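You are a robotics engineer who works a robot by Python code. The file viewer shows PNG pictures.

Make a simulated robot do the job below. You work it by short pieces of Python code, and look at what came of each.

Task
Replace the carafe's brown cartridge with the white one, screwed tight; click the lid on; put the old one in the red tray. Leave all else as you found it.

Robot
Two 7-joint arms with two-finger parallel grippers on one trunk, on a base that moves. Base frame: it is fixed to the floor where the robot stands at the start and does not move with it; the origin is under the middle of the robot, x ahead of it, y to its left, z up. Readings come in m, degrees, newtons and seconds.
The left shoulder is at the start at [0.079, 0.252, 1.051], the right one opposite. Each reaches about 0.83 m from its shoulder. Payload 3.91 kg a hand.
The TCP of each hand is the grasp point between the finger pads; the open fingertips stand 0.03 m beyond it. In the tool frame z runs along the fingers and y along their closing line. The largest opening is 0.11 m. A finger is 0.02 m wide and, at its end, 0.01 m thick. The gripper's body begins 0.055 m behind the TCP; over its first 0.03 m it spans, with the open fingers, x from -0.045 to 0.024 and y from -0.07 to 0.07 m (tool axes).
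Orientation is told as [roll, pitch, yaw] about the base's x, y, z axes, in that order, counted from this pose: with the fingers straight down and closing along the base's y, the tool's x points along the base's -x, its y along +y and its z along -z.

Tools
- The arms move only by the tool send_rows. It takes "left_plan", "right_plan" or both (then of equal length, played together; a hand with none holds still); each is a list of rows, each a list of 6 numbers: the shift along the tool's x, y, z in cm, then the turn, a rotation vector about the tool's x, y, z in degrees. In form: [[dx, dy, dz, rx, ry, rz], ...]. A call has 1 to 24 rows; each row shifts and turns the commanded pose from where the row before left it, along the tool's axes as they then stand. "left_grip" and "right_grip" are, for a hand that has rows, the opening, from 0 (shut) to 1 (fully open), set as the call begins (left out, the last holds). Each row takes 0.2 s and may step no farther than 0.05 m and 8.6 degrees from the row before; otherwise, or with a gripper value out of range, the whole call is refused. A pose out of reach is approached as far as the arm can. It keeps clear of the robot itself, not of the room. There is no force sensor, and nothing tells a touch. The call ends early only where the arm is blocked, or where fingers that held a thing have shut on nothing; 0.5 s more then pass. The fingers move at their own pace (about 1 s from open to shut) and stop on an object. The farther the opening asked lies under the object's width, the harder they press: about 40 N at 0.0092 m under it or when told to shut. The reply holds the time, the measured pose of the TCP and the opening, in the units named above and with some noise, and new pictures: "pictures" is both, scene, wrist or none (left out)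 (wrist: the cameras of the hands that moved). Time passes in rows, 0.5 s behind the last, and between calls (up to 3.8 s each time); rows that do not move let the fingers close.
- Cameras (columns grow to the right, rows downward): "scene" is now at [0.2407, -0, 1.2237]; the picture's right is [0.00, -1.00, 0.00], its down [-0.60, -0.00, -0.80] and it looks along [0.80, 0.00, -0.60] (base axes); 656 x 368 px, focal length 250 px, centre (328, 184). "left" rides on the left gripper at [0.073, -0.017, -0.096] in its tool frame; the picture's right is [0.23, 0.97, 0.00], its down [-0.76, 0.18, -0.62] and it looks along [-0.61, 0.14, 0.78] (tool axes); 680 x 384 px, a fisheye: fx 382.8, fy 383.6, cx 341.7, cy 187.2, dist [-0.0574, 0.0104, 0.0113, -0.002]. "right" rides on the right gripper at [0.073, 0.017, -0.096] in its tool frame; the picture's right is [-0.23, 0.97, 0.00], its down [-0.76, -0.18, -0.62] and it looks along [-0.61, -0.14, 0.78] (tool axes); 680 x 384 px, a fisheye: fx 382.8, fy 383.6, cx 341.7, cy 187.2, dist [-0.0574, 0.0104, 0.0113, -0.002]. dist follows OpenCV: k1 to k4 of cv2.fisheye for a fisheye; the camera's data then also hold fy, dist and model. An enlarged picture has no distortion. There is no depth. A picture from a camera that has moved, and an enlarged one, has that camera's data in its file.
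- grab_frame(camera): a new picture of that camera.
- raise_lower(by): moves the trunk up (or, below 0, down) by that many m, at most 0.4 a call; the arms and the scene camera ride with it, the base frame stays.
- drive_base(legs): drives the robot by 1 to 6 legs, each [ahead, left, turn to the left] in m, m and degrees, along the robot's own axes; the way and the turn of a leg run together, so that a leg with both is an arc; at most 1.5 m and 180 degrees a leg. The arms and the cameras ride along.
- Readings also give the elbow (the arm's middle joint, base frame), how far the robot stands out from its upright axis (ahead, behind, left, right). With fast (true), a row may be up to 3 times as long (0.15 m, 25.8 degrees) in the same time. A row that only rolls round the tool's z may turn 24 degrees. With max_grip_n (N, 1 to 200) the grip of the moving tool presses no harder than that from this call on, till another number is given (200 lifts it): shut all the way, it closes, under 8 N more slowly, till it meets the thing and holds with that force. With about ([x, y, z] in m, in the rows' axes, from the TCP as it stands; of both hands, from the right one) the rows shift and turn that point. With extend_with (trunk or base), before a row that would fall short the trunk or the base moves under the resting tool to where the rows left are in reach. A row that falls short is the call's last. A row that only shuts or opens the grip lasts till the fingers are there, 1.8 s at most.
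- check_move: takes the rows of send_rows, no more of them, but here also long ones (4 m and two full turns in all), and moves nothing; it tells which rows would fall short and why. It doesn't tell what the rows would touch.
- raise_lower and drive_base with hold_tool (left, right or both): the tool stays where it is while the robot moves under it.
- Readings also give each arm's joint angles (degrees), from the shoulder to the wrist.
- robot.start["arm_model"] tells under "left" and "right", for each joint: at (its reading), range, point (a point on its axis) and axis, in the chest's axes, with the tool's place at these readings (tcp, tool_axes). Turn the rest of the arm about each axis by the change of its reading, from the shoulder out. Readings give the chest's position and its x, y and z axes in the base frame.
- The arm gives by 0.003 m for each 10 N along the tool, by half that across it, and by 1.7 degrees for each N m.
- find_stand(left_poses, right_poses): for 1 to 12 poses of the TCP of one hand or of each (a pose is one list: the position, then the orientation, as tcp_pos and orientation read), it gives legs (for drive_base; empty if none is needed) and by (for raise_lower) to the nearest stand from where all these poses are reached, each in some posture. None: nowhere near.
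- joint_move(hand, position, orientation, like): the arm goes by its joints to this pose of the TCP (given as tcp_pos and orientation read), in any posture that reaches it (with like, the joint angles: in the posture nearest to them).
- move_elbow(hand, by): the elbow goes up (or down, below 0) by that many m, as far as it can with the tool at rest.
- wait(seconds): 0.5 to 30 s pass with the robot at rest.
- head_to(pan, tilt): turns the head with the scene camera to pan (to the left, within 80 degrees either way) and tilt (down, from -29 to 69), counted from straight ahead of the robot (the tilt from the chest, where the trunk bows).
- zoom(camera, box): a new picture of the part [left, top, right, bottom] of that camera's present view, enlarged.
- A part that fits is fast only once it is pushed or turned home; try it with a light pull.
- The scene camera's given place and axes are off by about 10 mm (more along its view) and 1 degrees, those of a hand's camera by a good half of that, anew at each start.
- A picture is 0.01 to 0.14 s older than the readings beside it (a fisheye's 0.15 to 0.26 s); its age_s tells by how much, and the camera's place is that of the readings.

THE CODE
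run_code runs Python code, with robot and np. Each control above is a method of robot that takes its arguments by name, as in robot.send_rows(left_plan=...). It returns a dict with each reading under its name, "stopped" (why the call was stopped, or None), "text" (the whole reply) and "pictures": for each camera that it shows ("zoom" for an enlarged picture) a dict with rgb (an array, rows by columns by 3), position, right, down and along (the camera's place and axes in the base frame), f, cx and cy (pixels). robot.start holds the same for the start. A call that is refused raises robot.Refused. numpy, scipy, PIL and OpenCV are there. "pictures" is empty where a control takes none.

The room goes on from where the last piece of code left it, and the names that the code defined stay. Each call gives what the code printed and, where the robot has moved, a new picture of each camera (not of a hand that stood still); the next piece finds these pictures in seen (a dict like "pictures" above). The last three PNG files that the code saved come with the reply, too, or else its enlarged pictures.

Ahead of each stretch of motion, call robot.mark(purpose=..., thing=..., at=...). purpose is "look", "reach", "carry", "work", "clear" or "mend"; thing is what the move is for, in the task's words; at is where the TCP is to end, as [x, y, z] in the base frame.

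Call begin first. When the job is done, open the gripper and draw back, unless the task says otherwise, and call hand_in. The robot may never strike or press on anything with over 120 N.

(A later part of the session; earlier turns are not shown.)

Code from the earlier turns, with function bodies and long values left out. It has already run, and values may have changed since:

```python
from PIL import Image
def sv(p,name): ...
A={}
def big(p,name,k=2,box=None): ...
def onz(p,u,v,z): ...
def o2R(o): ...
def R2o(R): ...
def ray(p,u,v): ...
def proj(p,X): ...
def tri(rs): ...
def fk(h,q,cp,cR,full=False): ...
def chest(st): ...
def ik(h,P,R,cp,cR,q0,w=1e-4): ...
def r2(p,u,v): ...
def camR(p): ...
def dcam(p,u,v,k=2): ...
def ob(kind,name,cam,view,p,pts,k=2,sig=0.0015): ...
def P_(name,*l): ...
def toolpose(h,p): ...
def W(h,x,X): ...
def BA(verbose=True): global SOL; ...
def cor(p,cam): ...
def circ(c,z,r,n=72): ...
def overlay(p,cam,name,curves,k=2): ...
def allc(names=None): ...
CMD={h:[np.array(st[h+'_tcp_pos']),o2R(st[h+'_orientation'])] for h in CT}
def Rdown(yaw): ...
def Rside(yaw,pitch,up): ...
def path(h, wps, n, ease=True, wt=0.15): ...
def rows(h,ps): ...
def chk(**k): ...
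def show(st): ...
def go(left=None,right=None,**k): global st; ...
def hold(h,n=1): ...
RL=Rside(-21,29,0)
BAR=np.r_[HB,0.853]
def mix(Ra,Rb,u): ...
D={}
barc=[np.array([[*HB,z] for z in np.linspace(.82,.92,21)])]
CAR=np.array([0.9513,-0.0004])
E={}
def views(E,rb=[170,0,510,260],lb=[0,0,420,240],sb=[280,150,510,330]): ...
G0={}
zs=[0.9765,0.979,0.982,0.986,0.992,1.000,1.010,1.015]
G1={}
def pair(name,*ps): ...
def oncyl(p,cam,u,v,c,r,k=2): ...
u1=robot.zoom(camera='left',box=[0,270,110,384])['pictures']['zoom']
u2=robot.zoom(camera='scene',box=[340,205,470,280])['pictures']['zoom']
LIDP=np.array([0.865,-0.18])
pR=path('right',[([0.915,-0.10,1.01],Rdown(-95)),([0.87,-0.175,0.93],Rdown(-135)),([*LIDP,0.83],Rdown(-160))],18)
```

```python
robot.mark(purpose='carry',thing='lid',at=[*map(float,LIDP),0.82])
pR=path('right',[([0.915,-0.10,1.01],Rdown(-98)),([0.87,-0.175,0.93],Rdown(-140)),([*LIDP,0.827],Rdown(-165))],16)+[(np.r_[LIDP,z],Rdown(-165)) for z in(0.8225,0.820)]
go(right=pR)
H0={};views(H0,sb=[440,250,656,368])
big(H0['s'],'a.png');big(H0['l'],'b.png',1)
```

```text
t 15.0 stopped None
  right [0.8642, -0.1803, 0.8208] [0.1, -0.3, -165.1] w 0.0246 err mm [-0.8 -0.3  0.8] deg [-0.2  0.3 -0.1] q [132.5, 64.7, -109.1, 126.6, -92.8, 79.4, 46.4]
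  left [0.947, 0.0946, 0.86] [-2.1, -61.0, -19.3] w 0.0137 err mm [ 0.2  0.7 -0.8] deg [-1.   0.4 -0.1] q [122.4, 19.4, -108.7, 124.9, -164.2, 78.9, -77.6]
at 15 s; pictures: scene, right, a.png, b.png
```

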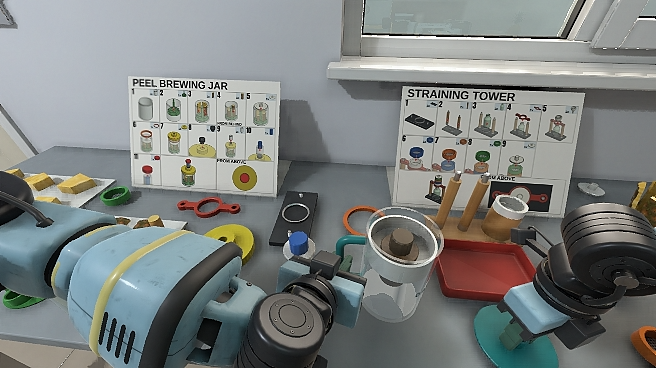

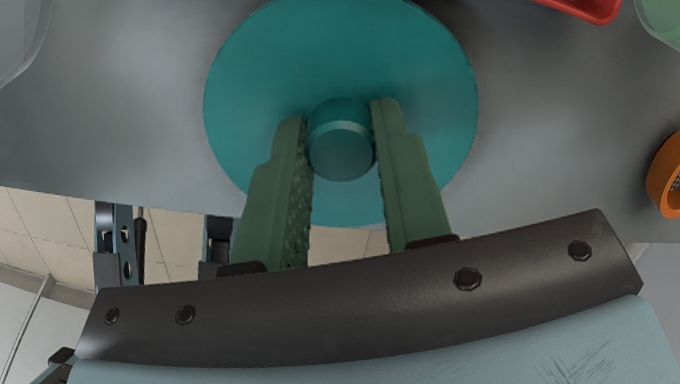

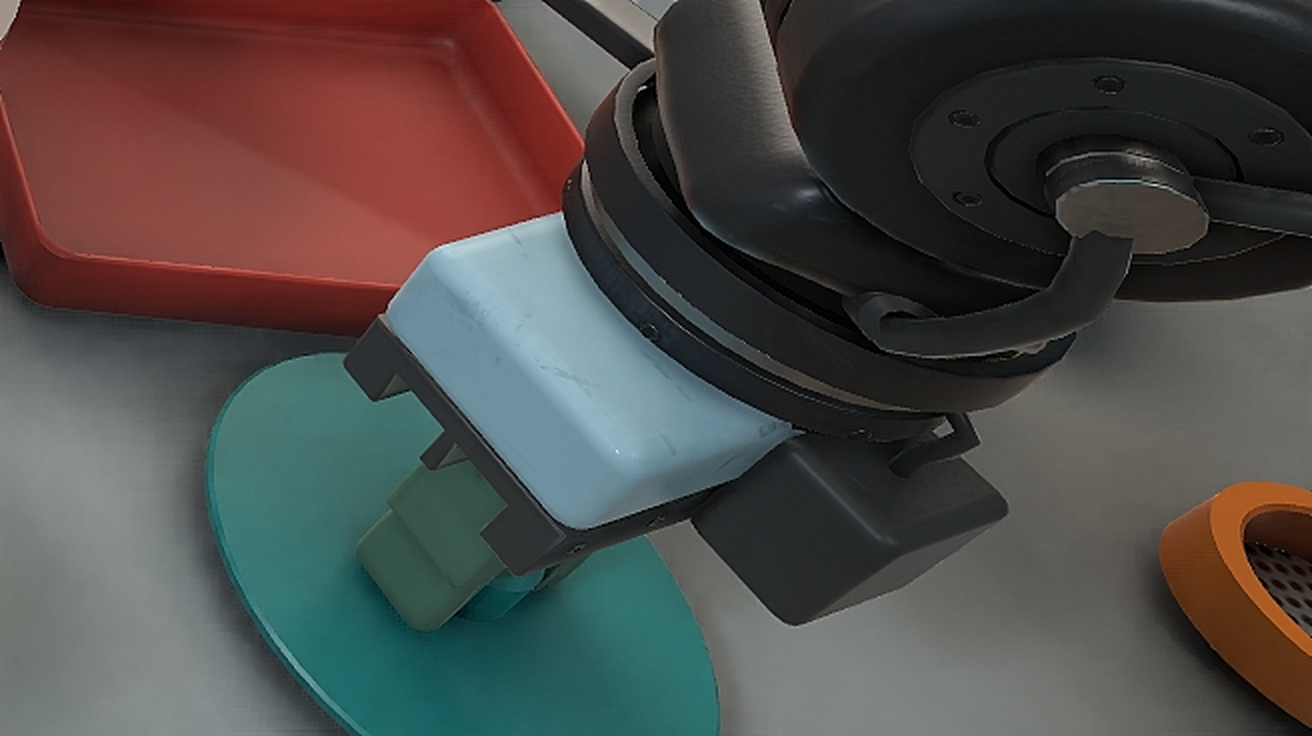

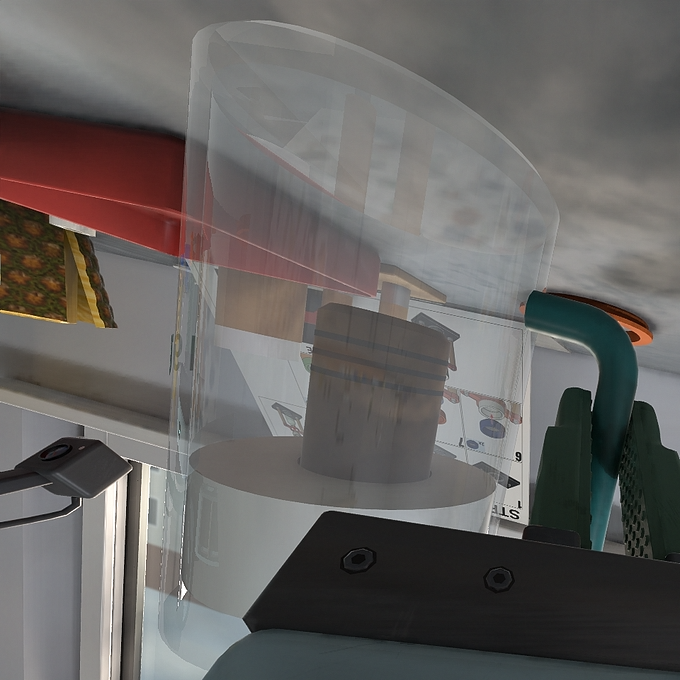

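```python
OLD0=robot.zoom(camera='scene',box=[340,200,470,275])['pictures']['zoom']
robot.mark(purpose='clear',thing='lid',at=[*map(float,LIDP),0.86])
go(right=hold('right'),right_grip=0.44)
robot.mark(purpose='reach',thing='brown cartridge',at=[0.951,-0.001,0.933])
pR=path('right',[([*LIDP,0.86],Rdown(-170)),([0.895,-0.125,0.985],Rdown(-222)),([0.951,-0.001,0.985],Rdown(-270))],17)
chk(right=pR);print(np.array([p[0] for p in pR])[[6,8,10,12]])
go(right=pR)
H1={};views(H1,rb=[170,0,510,220])
cs=[circ(CAR,0.9275,0.0151),circ(CAR,0.899,0.0292),circ(CAR,0.923,0.0505),circ(CAR,0.938,0.055)]
overlay(H1['r'],'right','a.png',cs);overlay(OLD0,'scene','b.png',cs)
```

```text
t 15.5 stopped None
  right [0.8641, -0.1803, 0.8207] [0.1, -0.3, -165.1] w 0.0484 err mm [-0.9 -0.3  0.7] deg [-0.2  0.3 -0.1] q [132.5, 64.7, -109.1, 126.6, -92.8, 79.4, 46.4]
  left [0.947, 0.0946, 0.86] [-2.2, -60.9, -19.2] w 0.0137 err mm [ 0.2  0.7 -0.8] deg [-1.   0.5 -0.1] q [122.4, 19.4, -108.7, 124.9, -164.2, 78.9, -77.6]
right_plan 17 max 2.59 7.73
every row is in reach
[[ 0.8801 -0.1529  0.9585]
 [ 0.8923 -0.1302  0.9839]
 [ 0.9052 -0.1039  0.985 ]
 [ 0.9216 -0.0681  0.985 ]]
t 19.3 stopped None
  right [0.9513, -0.0001, 0.985] [0.0, 0.1, 89.9] w 0.0484 err mm [0.3 0.9 0. ] deg [-0.1  0.  -0.1] q [149.5, 28.1, -103.6, 98.8, -67.0, 86.4, 157.1]
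  left [0.9471, 0.0946, 0.8599] [-2.3, -60.9, -19.1] w 0.0137 err mm [ 0.3  0.7 -0.9] deg [-1.   0.5 -0.1] q [122.3, 19.4, -108.7, 124.8, -164.2, 78.9, -77.5]
at 19 s; pictures: scene, right, a.png, b.png
```

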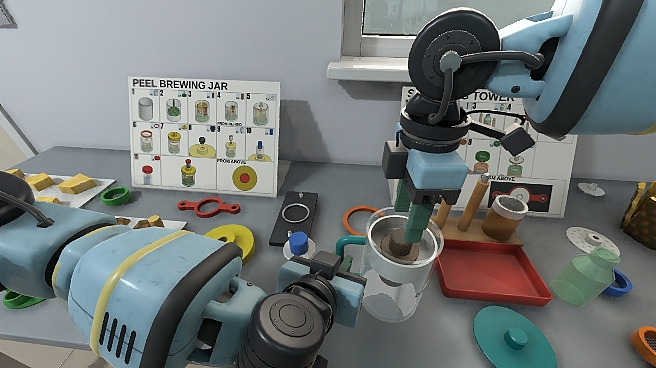

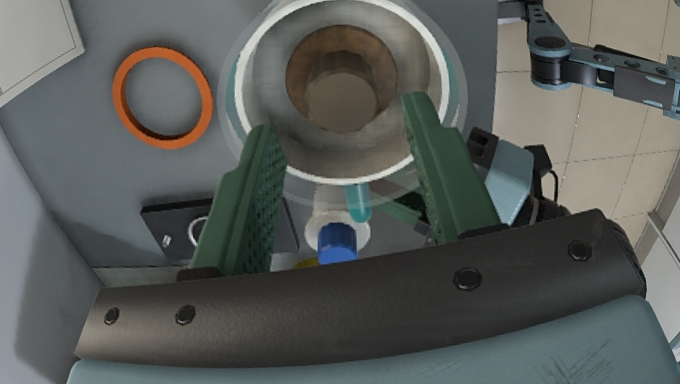

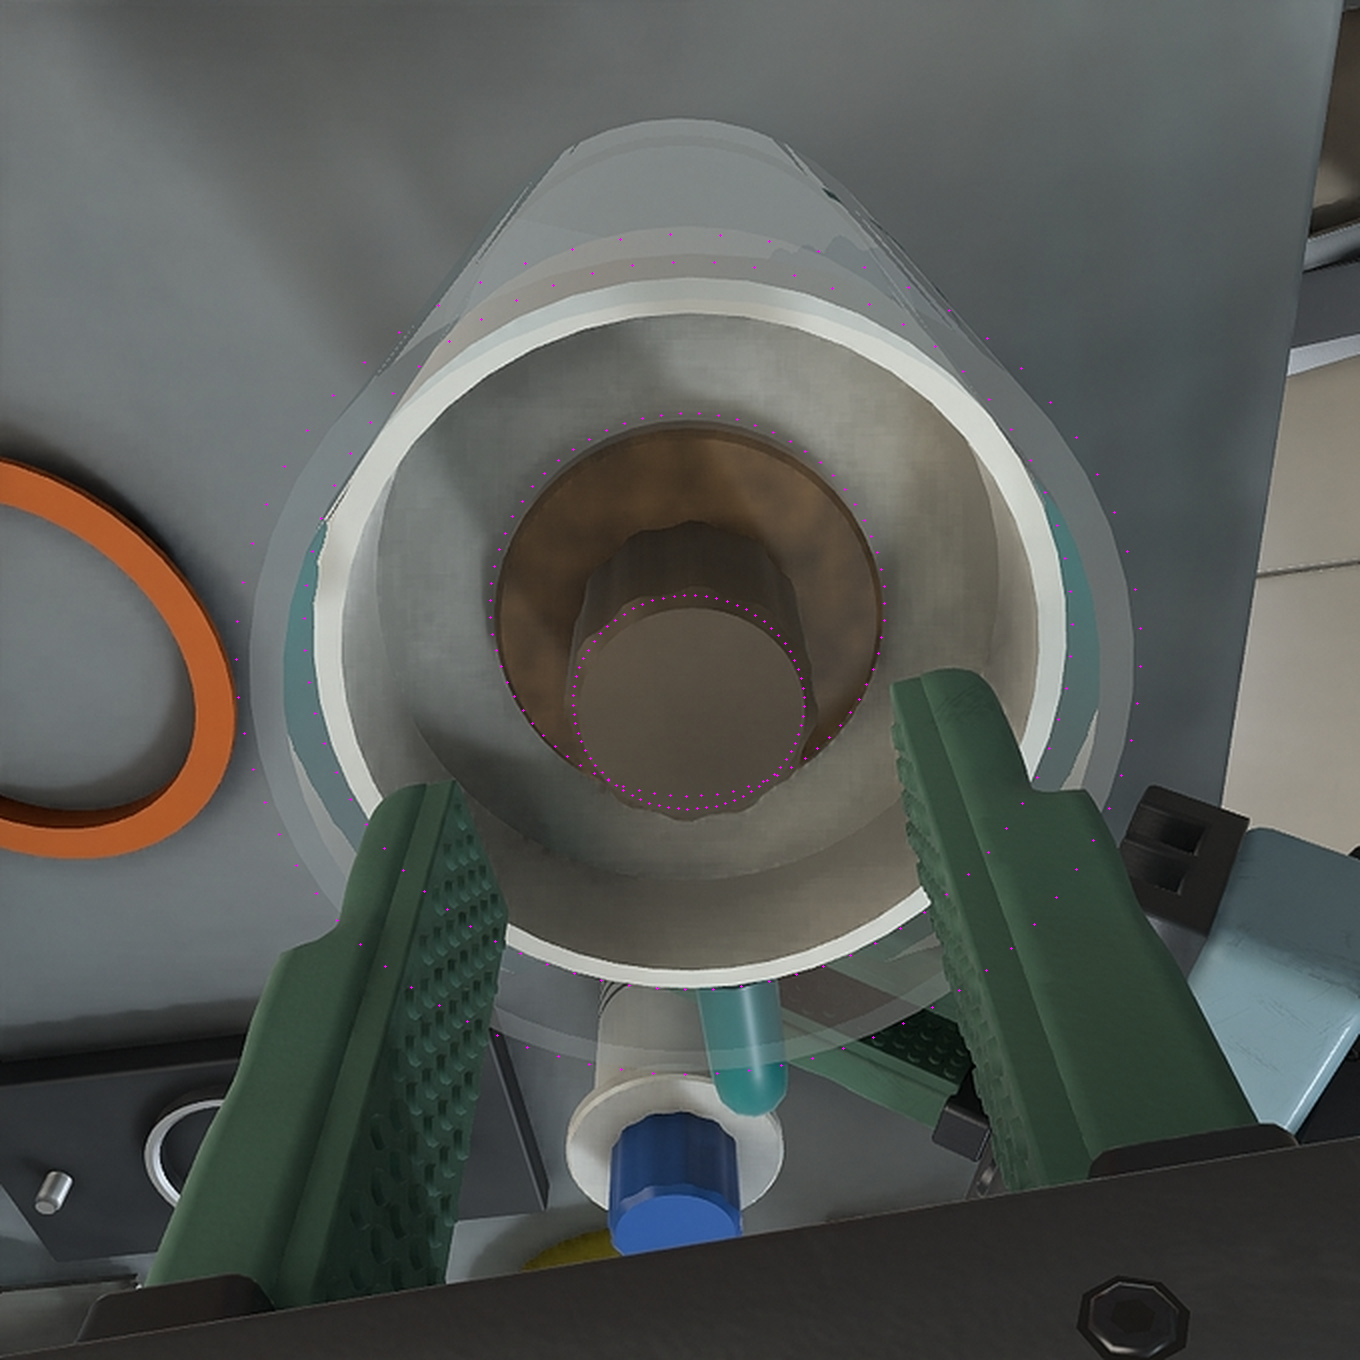

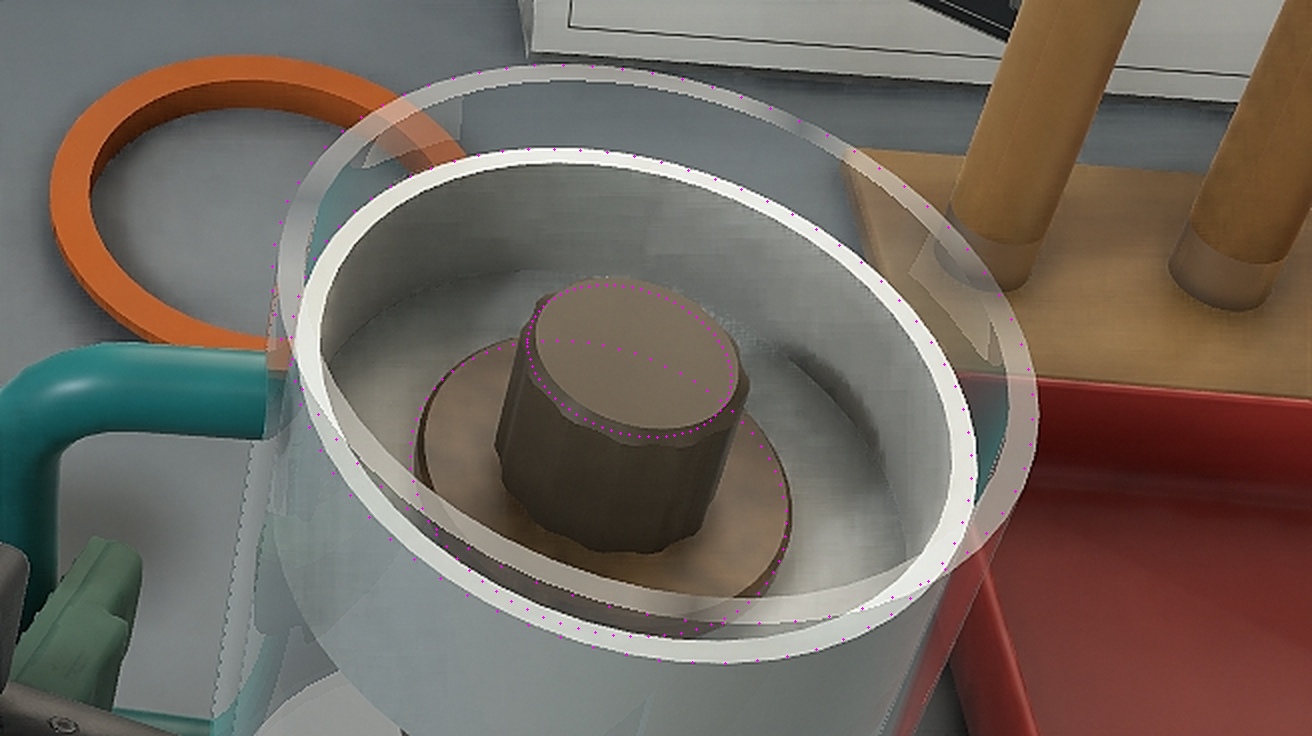

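```python
CAR=np.array([0.951,-0.0004])
go(right=path('right',[([*CAR,0.935],Rdown(-275))],5))
go(right=hold('right'),right_grip=0)
U0={};views(U0)
robot.mark(purpose='work',thing='brown cartridge',at=[*map(float,CAR),0.935])
YAW=-275
def turn(steps,dz=0):
    global YAW
    out=[];P=CMD['right'][0].copy()
    for a in steps:
        YAW+=a;P=P+[0,0,dz/len(steps)];out.append((P,Rdown(YAW)))
    return out
go(right=turn([4,6,8,8,8,8,8,8,8],dz=0.001))
U1={};views(U1)
pair('a.png',U0['r'],U1['r']);pair('b.png',U0['l'],U1['l']);overlay(U1['s'],'scene','c.png',cs+allc(['base']))
```

```text
t 20.7 stopped None
  right [0.9501, -0.0004, 0.9344] [0.1, 0.2, 84.9] w 0.0484 err mm [-0.9 -0.  -0.6] deg [-0.2  0.1 -0.1] q [145.6, 28.3, -106.6, 101.5, -71.4, 81.4, 163.8]
  left [0.9471, 0.0946, 0.86] [-2.2, -60.9, -19.1] w 0.0137 err mm [ 0.3  0.7 -0.8] deg [-1.   0.5 -0. ] q [122.3, 19.4, -108.7, 124.8, -164.2, 78.9, -77.5]
t 21.6 stopped None
  right [0.9507, -0.0011, 0.9347] [0.0, 0.2, 84.9] w 0.0328 err mm [-0.3 -0.7 -0.3] deg [-0.2  0.  -0.1] q [145.6, 28.3, -106.6, 101.6, -71.4, 81.4, 164.0]
  left [0.9471, 0.0946, 0.8599] [-2.2, -61.2, -19.1] w 0.0137 err mm [ 0.3  0.7 -0.9] deg [-1.1  0.2 -0. ] q [122.3, 19.4, -108.7, 124.8, -164.3, 78.9, -77.5]
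t 24.3 stopped None
  right [0.9499, -0.0015, 0.9359] [-0.2, 0.2, 151.1] w 0.0328 err mm [-1.1 -1.1 -0.1] deg [ 0.1 -0.3  0.1] q [141.1, 29.6, -100.4, 102.0, -75.0, 85.5, 99.2]
  left [0.9477, 0.0941, 0.8608] [-2.1, -61.1, -19.1] w 0.0137 err mm [0.9 0.2 0. ] deg [-1.   0.3  0.1] q [122.4, 19.2, -108.6, 124.9, -164.3, 79.3, -77.5]
at 24 s; pictures: scene, right, a.png, b.png, c.png
```

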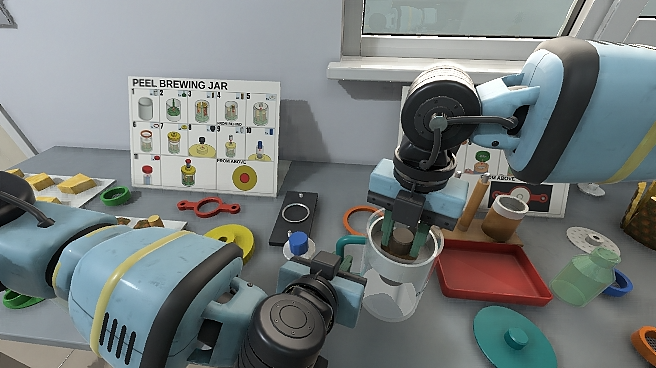

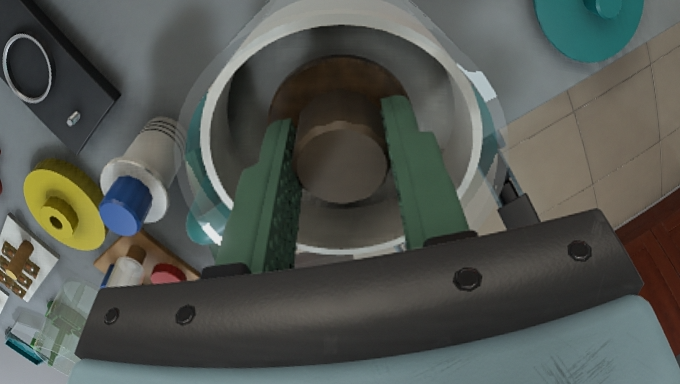

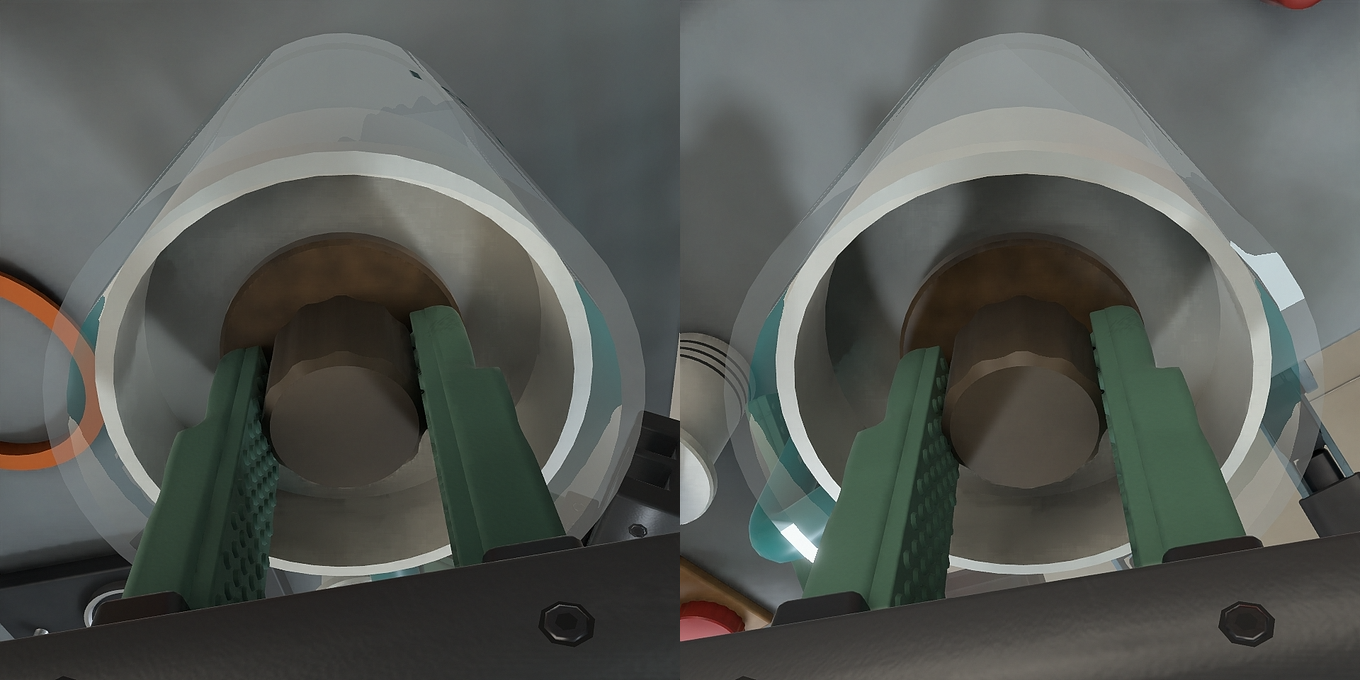

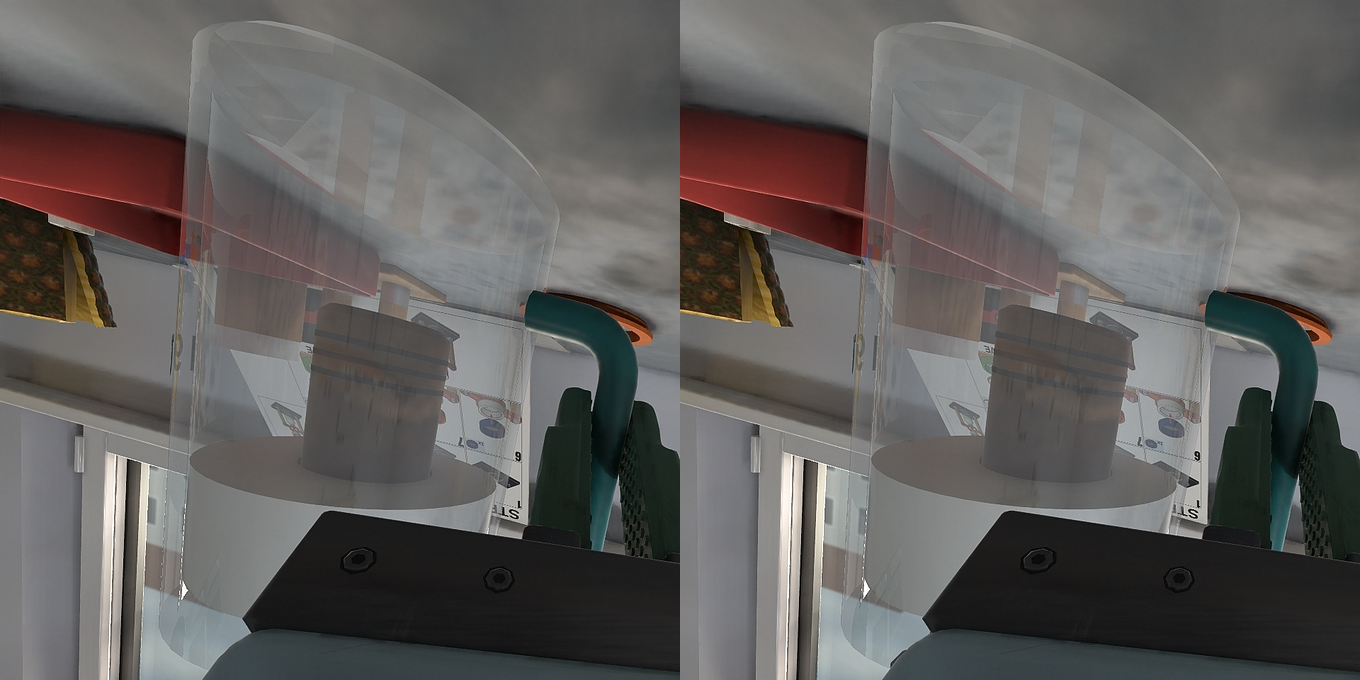

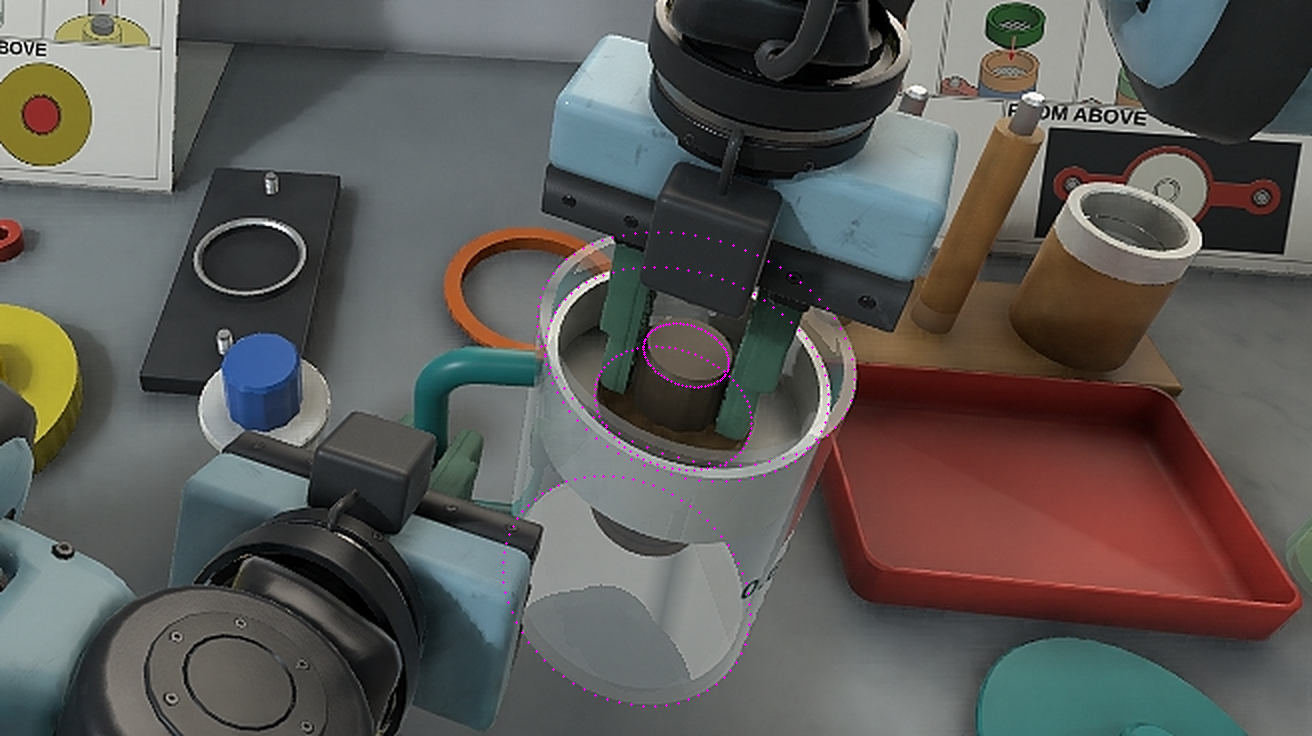

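```python
def lz(): return robot.zoom(camera='left',box=[70,45,240,215])['pictures']['zoom']
U1['z']=lz()
pl=turn([10]+[16]*15+[10],dz=0.003)
try: go(right=pl)
except robot.Refused as e:
    print(e);YAW-=260
    go(right=turn([10]+[16]*15+[10]))
U2={};views(U2);U2['z']=lz()
pair('a.png',U1['r'],U2['r']);pair('b.png',U1['z'],U2['z']);overlay(U2['s'],'scene','c.png',cs+allc(['base']))
```

```text
t 28.1 stopped None
  right [0.9506, -0.001, 0.9377] [0.1, -0.1, 50.8] w 0.0328 err mm [-0.4 -0.6 -1.3] deg [ 0.1  0.  -0.2] q [129.4, 30.1, -84.9, 101.7, -82.8, 96.7, -158.6]
  left [0.9478, 0.0942, 0.8611] [-1.7, -61.2, -19.4] w 0.0137 err mm [1.  0.3 0.3] deg [-0.8  0.1  0.1] q [122.5, 19.2, -108.7, 125.1, -164.4, 79.5, -77.5]
at 28 s; pictures: scene, right, a.png, b.png, c.png
```

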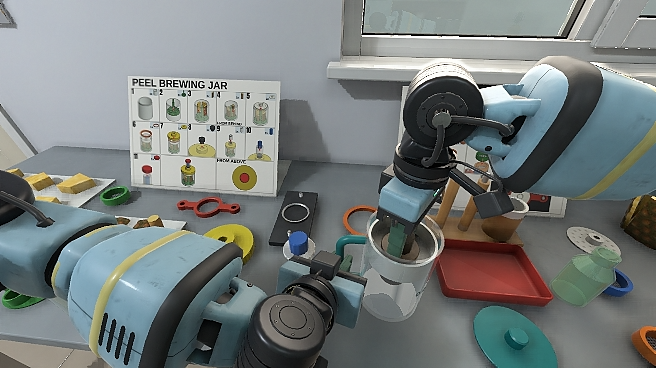

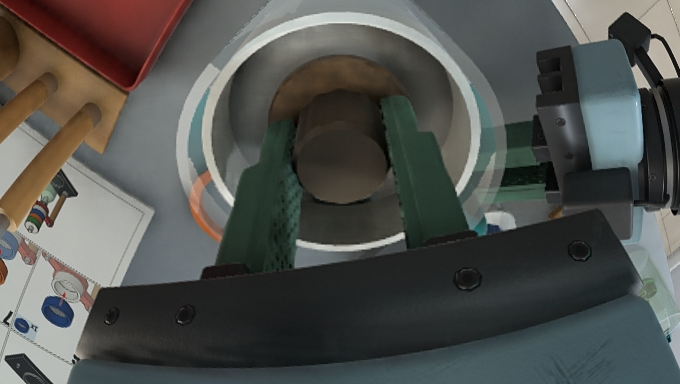

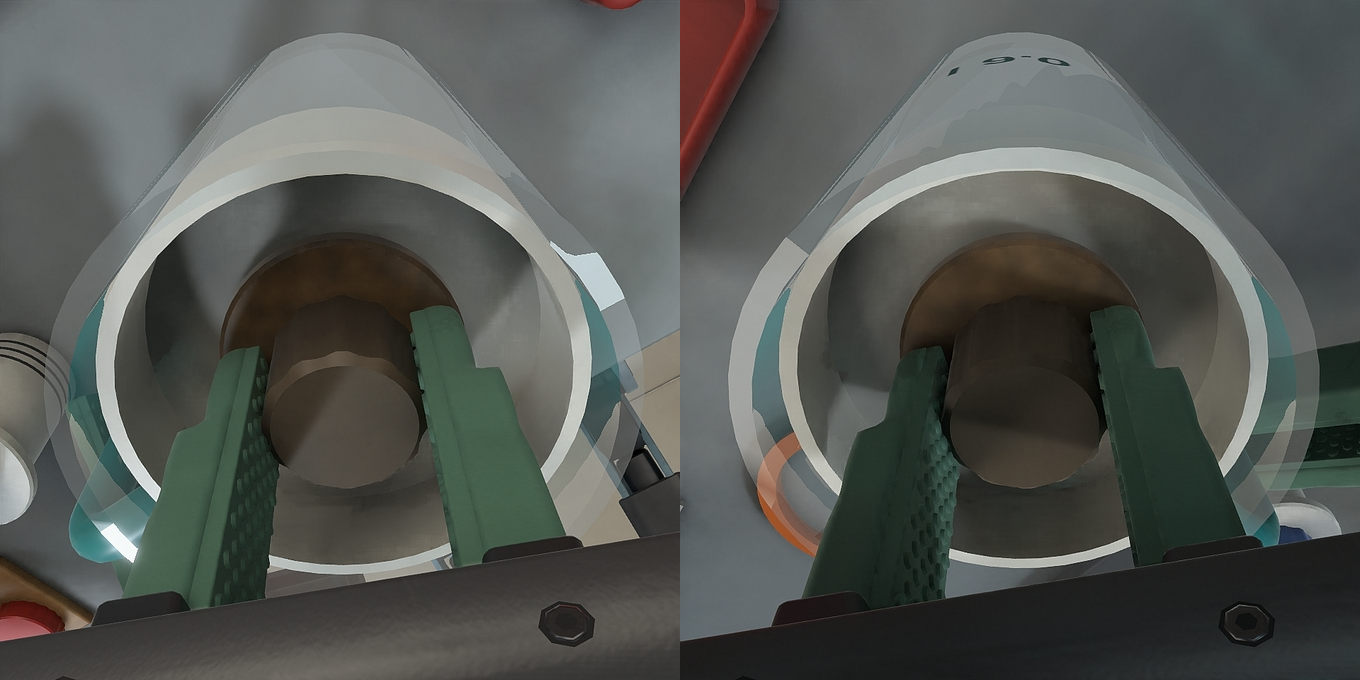

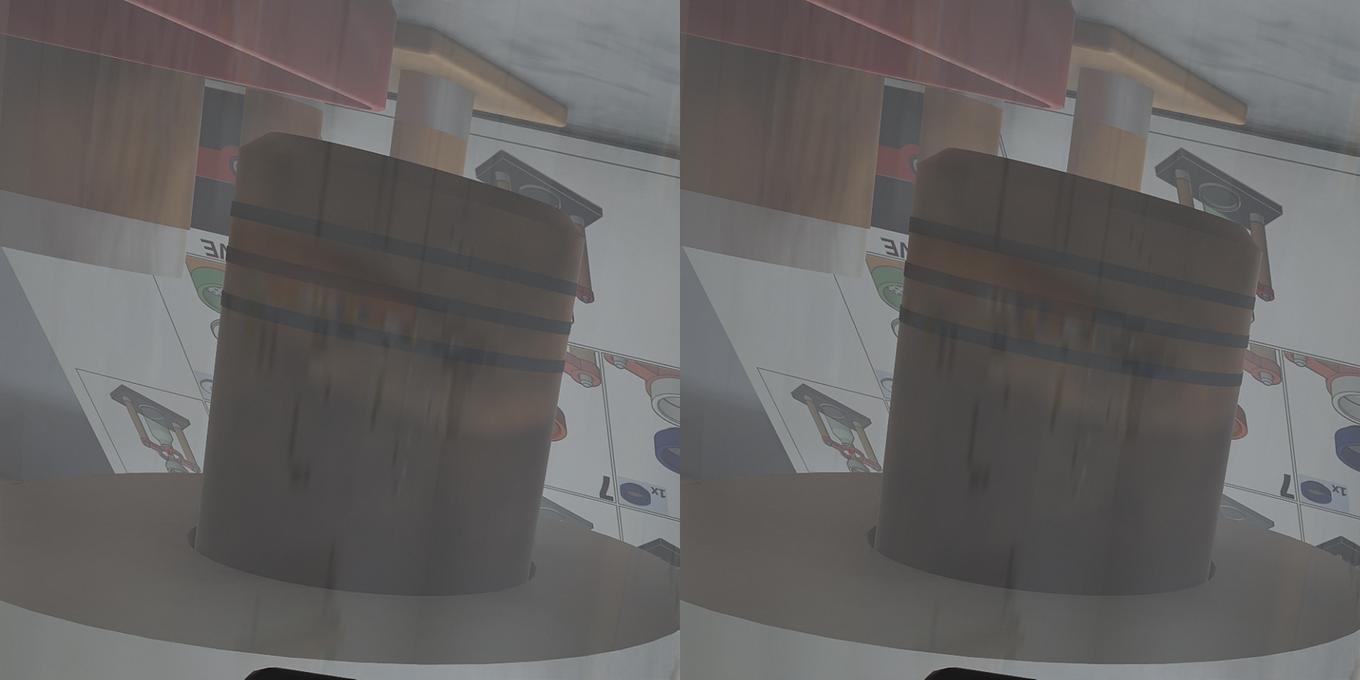

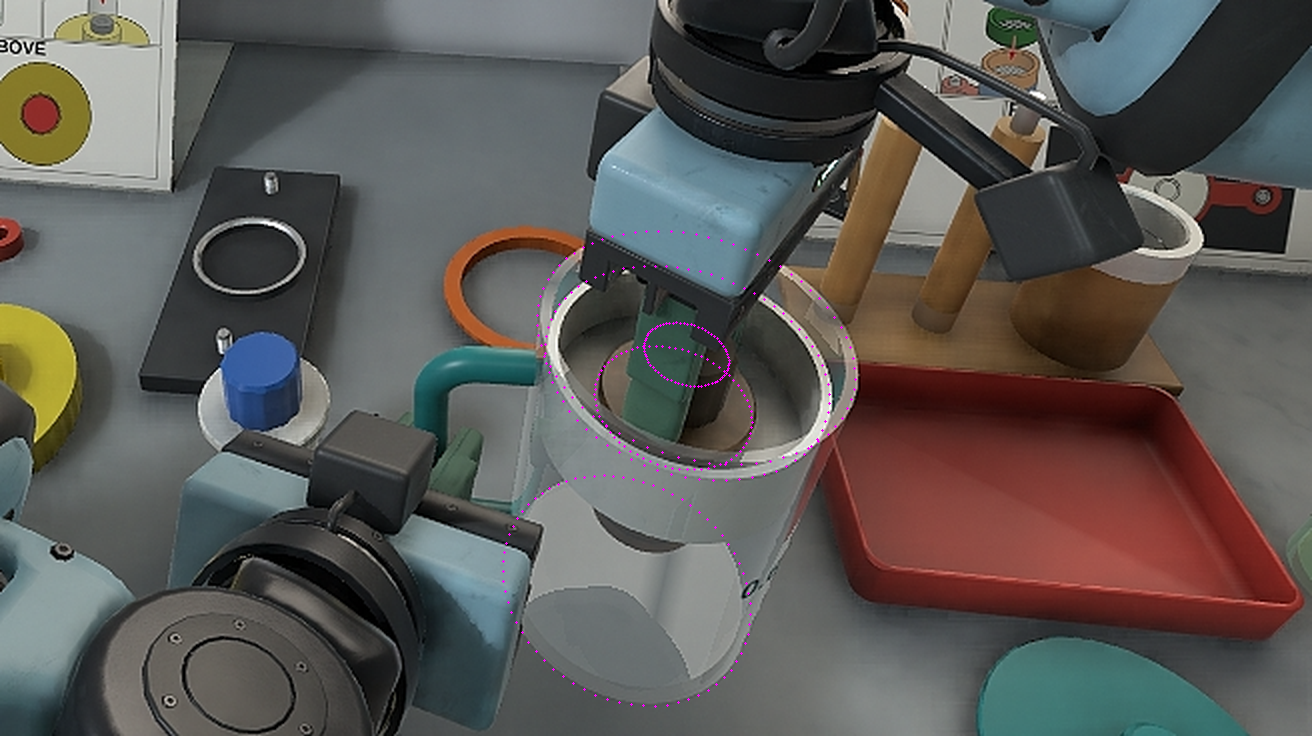

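```python
go(right=turn([5,4,0],dz=0.003))
U3={};views(U3);U3['z']=lz()
pair('b.png',U2['z'],U3['z'])
```

```text
t 29.0 stopped None
  right [0.9508, -0.0003, 0.9386] [0.0, 0.0, 59.6] w 0.0328 err mm [-0.2  0.1 -3.4] deg [ 0.   0.  -0.4] q [129.1, 29.9, -84.4, 101.7, -83.1, 97.4, -167.3]
  left [0.9488, 0.0942, 0.8612] [-2.0, -61.4, -19.1] w 0.0137 err mm [2.  0.3 0.4] deg [-1.  -0.   0.1] q [122.5, 19.3, -108.6, 125.1, -164.4, 79.5, -77.4]
at 29 s; pictures: scene, right, b.png
```

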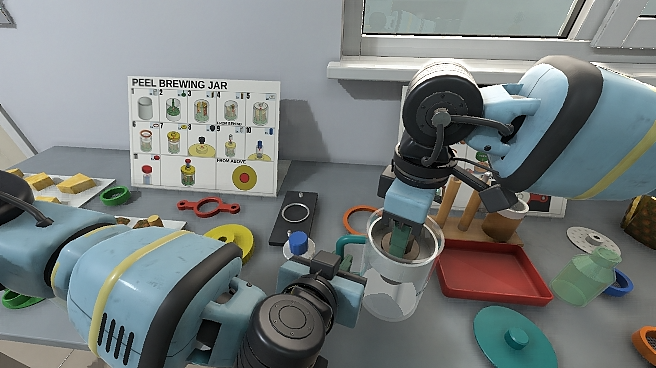

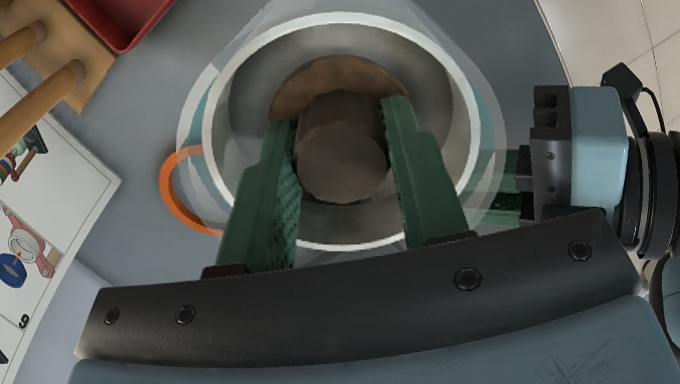

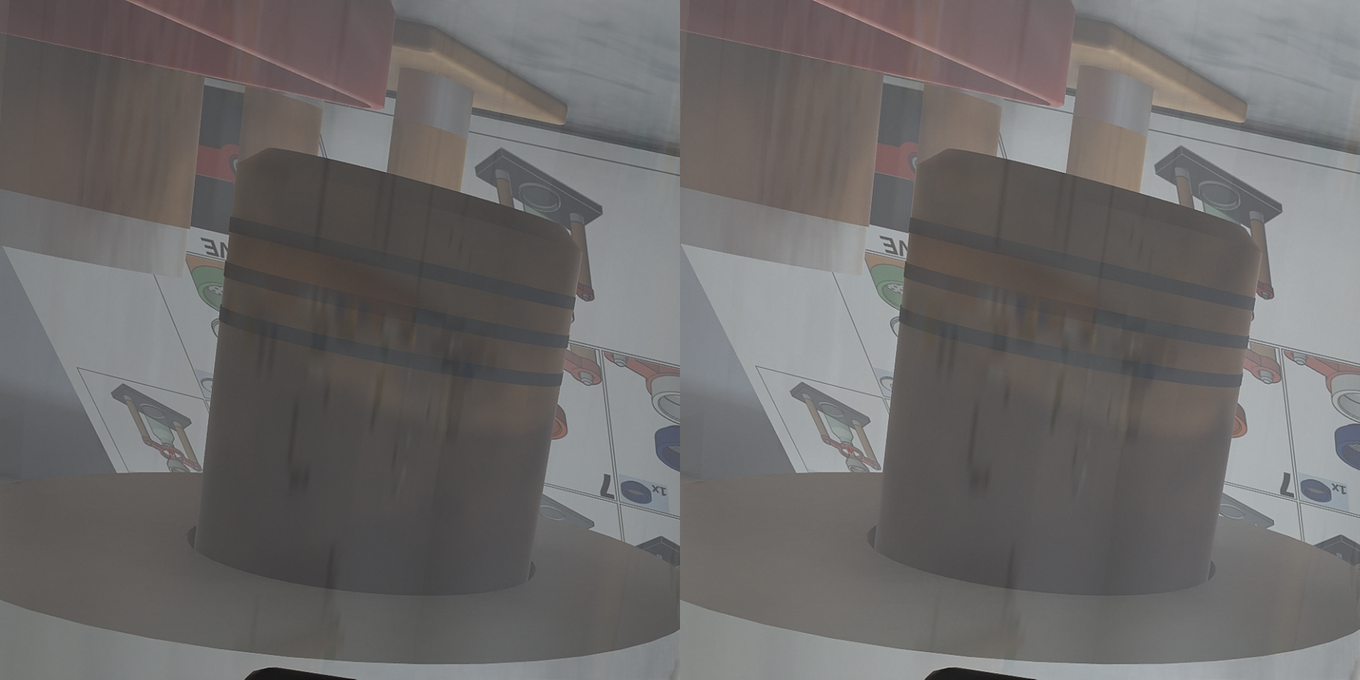

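```python
go(right=turn([0],dz=-0.0045))
go(right=hold('right'),right_grip=0.44)
go(right=turn([-14]+[-23.5]*9+[-14.5]))
go(right=hold('right'),right_grip=0)
go(right=turn([10]+[16]*7+[8],dz=0.004))
U4={};views(U4);U4['z']=lz()
pair('b.png',U3['z'],U4['z'])
```

```text
t 29.6 stopped None
  right [0.9501, -0.0002, 0.9382] [0.1, -0.1, 59.6] w 0.0328 err mm [-0.9  0.2  0.7] deg [ 0.1  0.  -0.4] q [128.9, 30.0, -84.4, 101.6, -83.1, 97.2, -167.5]
  left [0.9475, 0.0945, 0.861] [-1.9, -61.3, -19.3] w 0.0137 err mm [0.7 0.6 0.2] deg [-1.  0.  0.] q [122.5, 19.3, -108.6, 125.0, -164.3, 79.5, -77.5]
t 31.0 stopped None
  right [0.9494, 0.0006, 0.9378] [0.0, 0.0, 60.1] w 0.0477 err mm [-1.6  1.   0.3] deg [0.  0.  0.1] q [129.9, 30.0, -85.5, 101.7, -82.5, 96.4, -167.9]
  left [0.9474, 0.0947, 0.8606] [-2.3, -61.2, -18.9] w 0.0137 err mm [ 0.6  0.8 -0.2] deg [-1.1  0.2  0.1] q [122.4, 19.3, -108.6, 124.9, -164.3, 79.4, -77.4]
t 33.6 stopped None
  right [0.9506, -0.0, 0.9383] [0.0, -0.1, 179.7] w 0.0477 err mm [-0.4  0.4  0.8] deg [ 0.   0.1 -0.3] q [139.7, 29.6, -98.4, 101.4, -75.7, 87.4, 70.6]
  left [0.9473, 0.0947, 0.8612] [-2.4, -61.2, -18.8] w 0.0137 err mm [0.5 0.8 0.4] deg [-1.2  0.2  0.1] q [122.3, 19.3, -108.7, 124.9, -164.4, 79.3, -77.4]
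t 34.2 stopped None
  right [0.9504, -0.0001, 0.9384] [0.2, -0.1, 179.7] w 0.0328 err mm [-0.6  0.3  0.9] deg [-0.2  0.1 -0.3] q [139.7, 29.5, -98.4, 101.4, -75.7, 87.4, 70.7]
  left [0.9473, 0.0947, 0.8612] [-2.4, -61.2, -18.8] w 0.0137 err mm [0.5 0.8 0.4] deg [-1.2  0.2  0.1] q [122.3, 19.3, -108.7, 124.9, -164.4, 79.3, -77.3]
t 36.4 stopped None
  right [0.9498, -0.0007, 0.9386] [0.4, 0.0, -50.1] w 0.0327 err mm [-1.2 -0.3 -2.9] deg [ 0.3 -0.3 -0.1] q [132.5, 30.4, -88.9, 102.0, -80.9, 93.7, -58.0]
  left [0.9471, 0.0943, 0.8612] [-2.3, -61.2, -19.0] w 0.0137 err mm [0.3 0.4 0.4] deg [-1.1  0.2 -0. ] q [122.3, 19.4, -108.7, 125.0, -164.5, 79.2, -77.4]
at 36 s; pictures: scene, right, b.png
```

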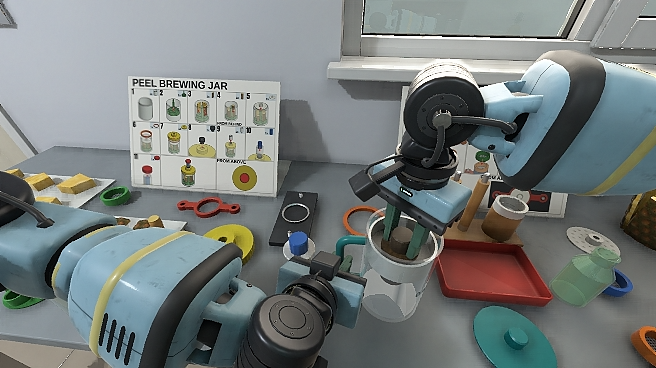

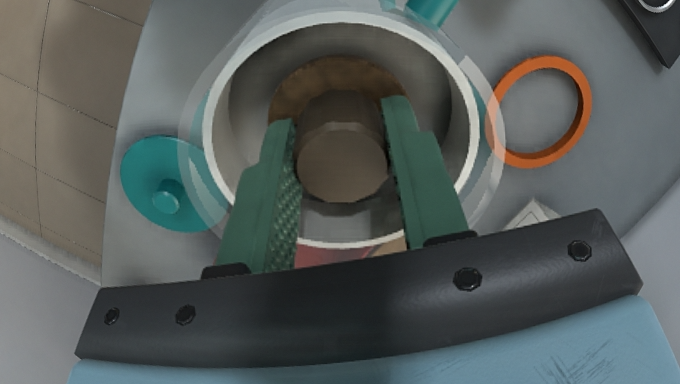

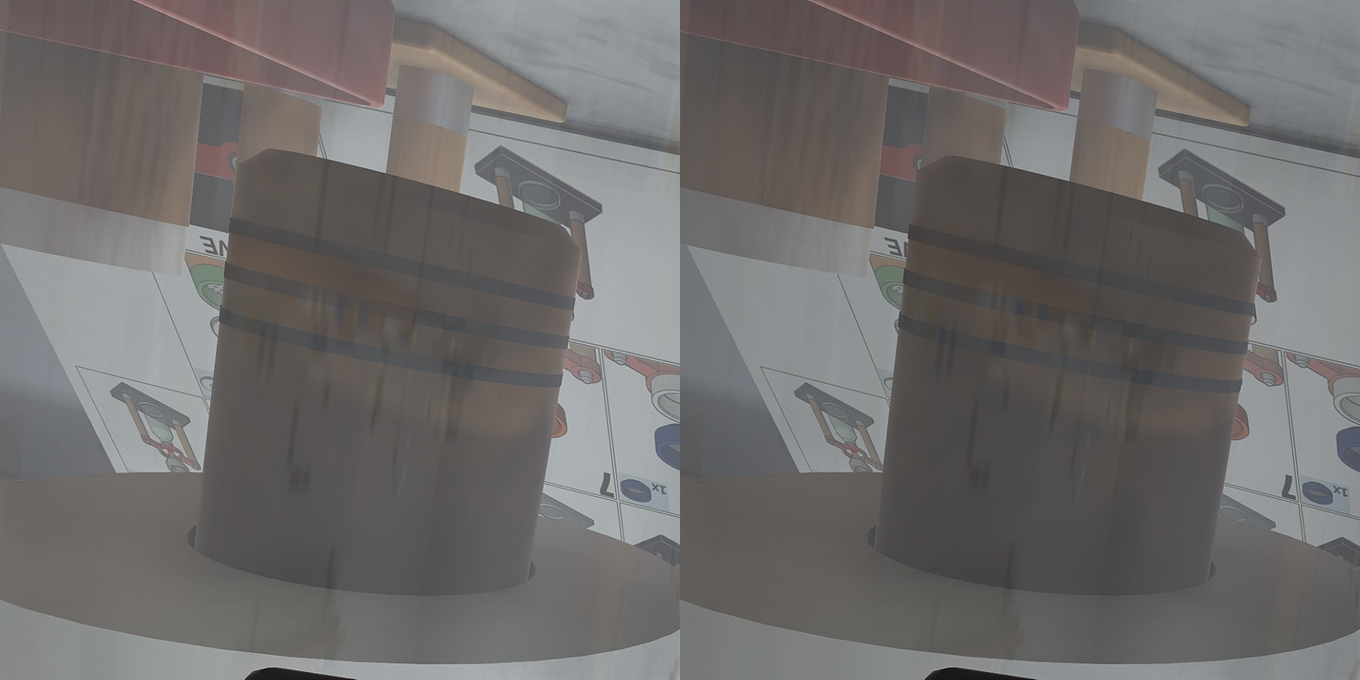

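```python
go(right=turn([10]+[15]*6+[8],dz=0.001))
U5={};views(U5);U5['z']=lz()
pair('b.png',U4['z'],U5['z'])
```

```text
t 38.3 stopped None
  right [0.9525, -0.0006, 0.9388] [0.2, -0.5, 58.2] w 0.0327 err mm [ 1.5 -0.2 -3.7] deg [ 0.5 -0.1  0.2] q [129.4, 30.1, -84.4, 101.7, -82.7, 96.9, -166.0]
  left [0.9475, 0.0943, 0.8614] [-2.2, -61.3, -19.0] w 0.0137 err mm [0.7 0.4 0.6] deg [-1.1  0.1  0.1] q [122.6, 19.4, -108.6, 125.1, -164.3, 79.3, -77.5]
at 38 s; pictures: scene, right, b.png
```

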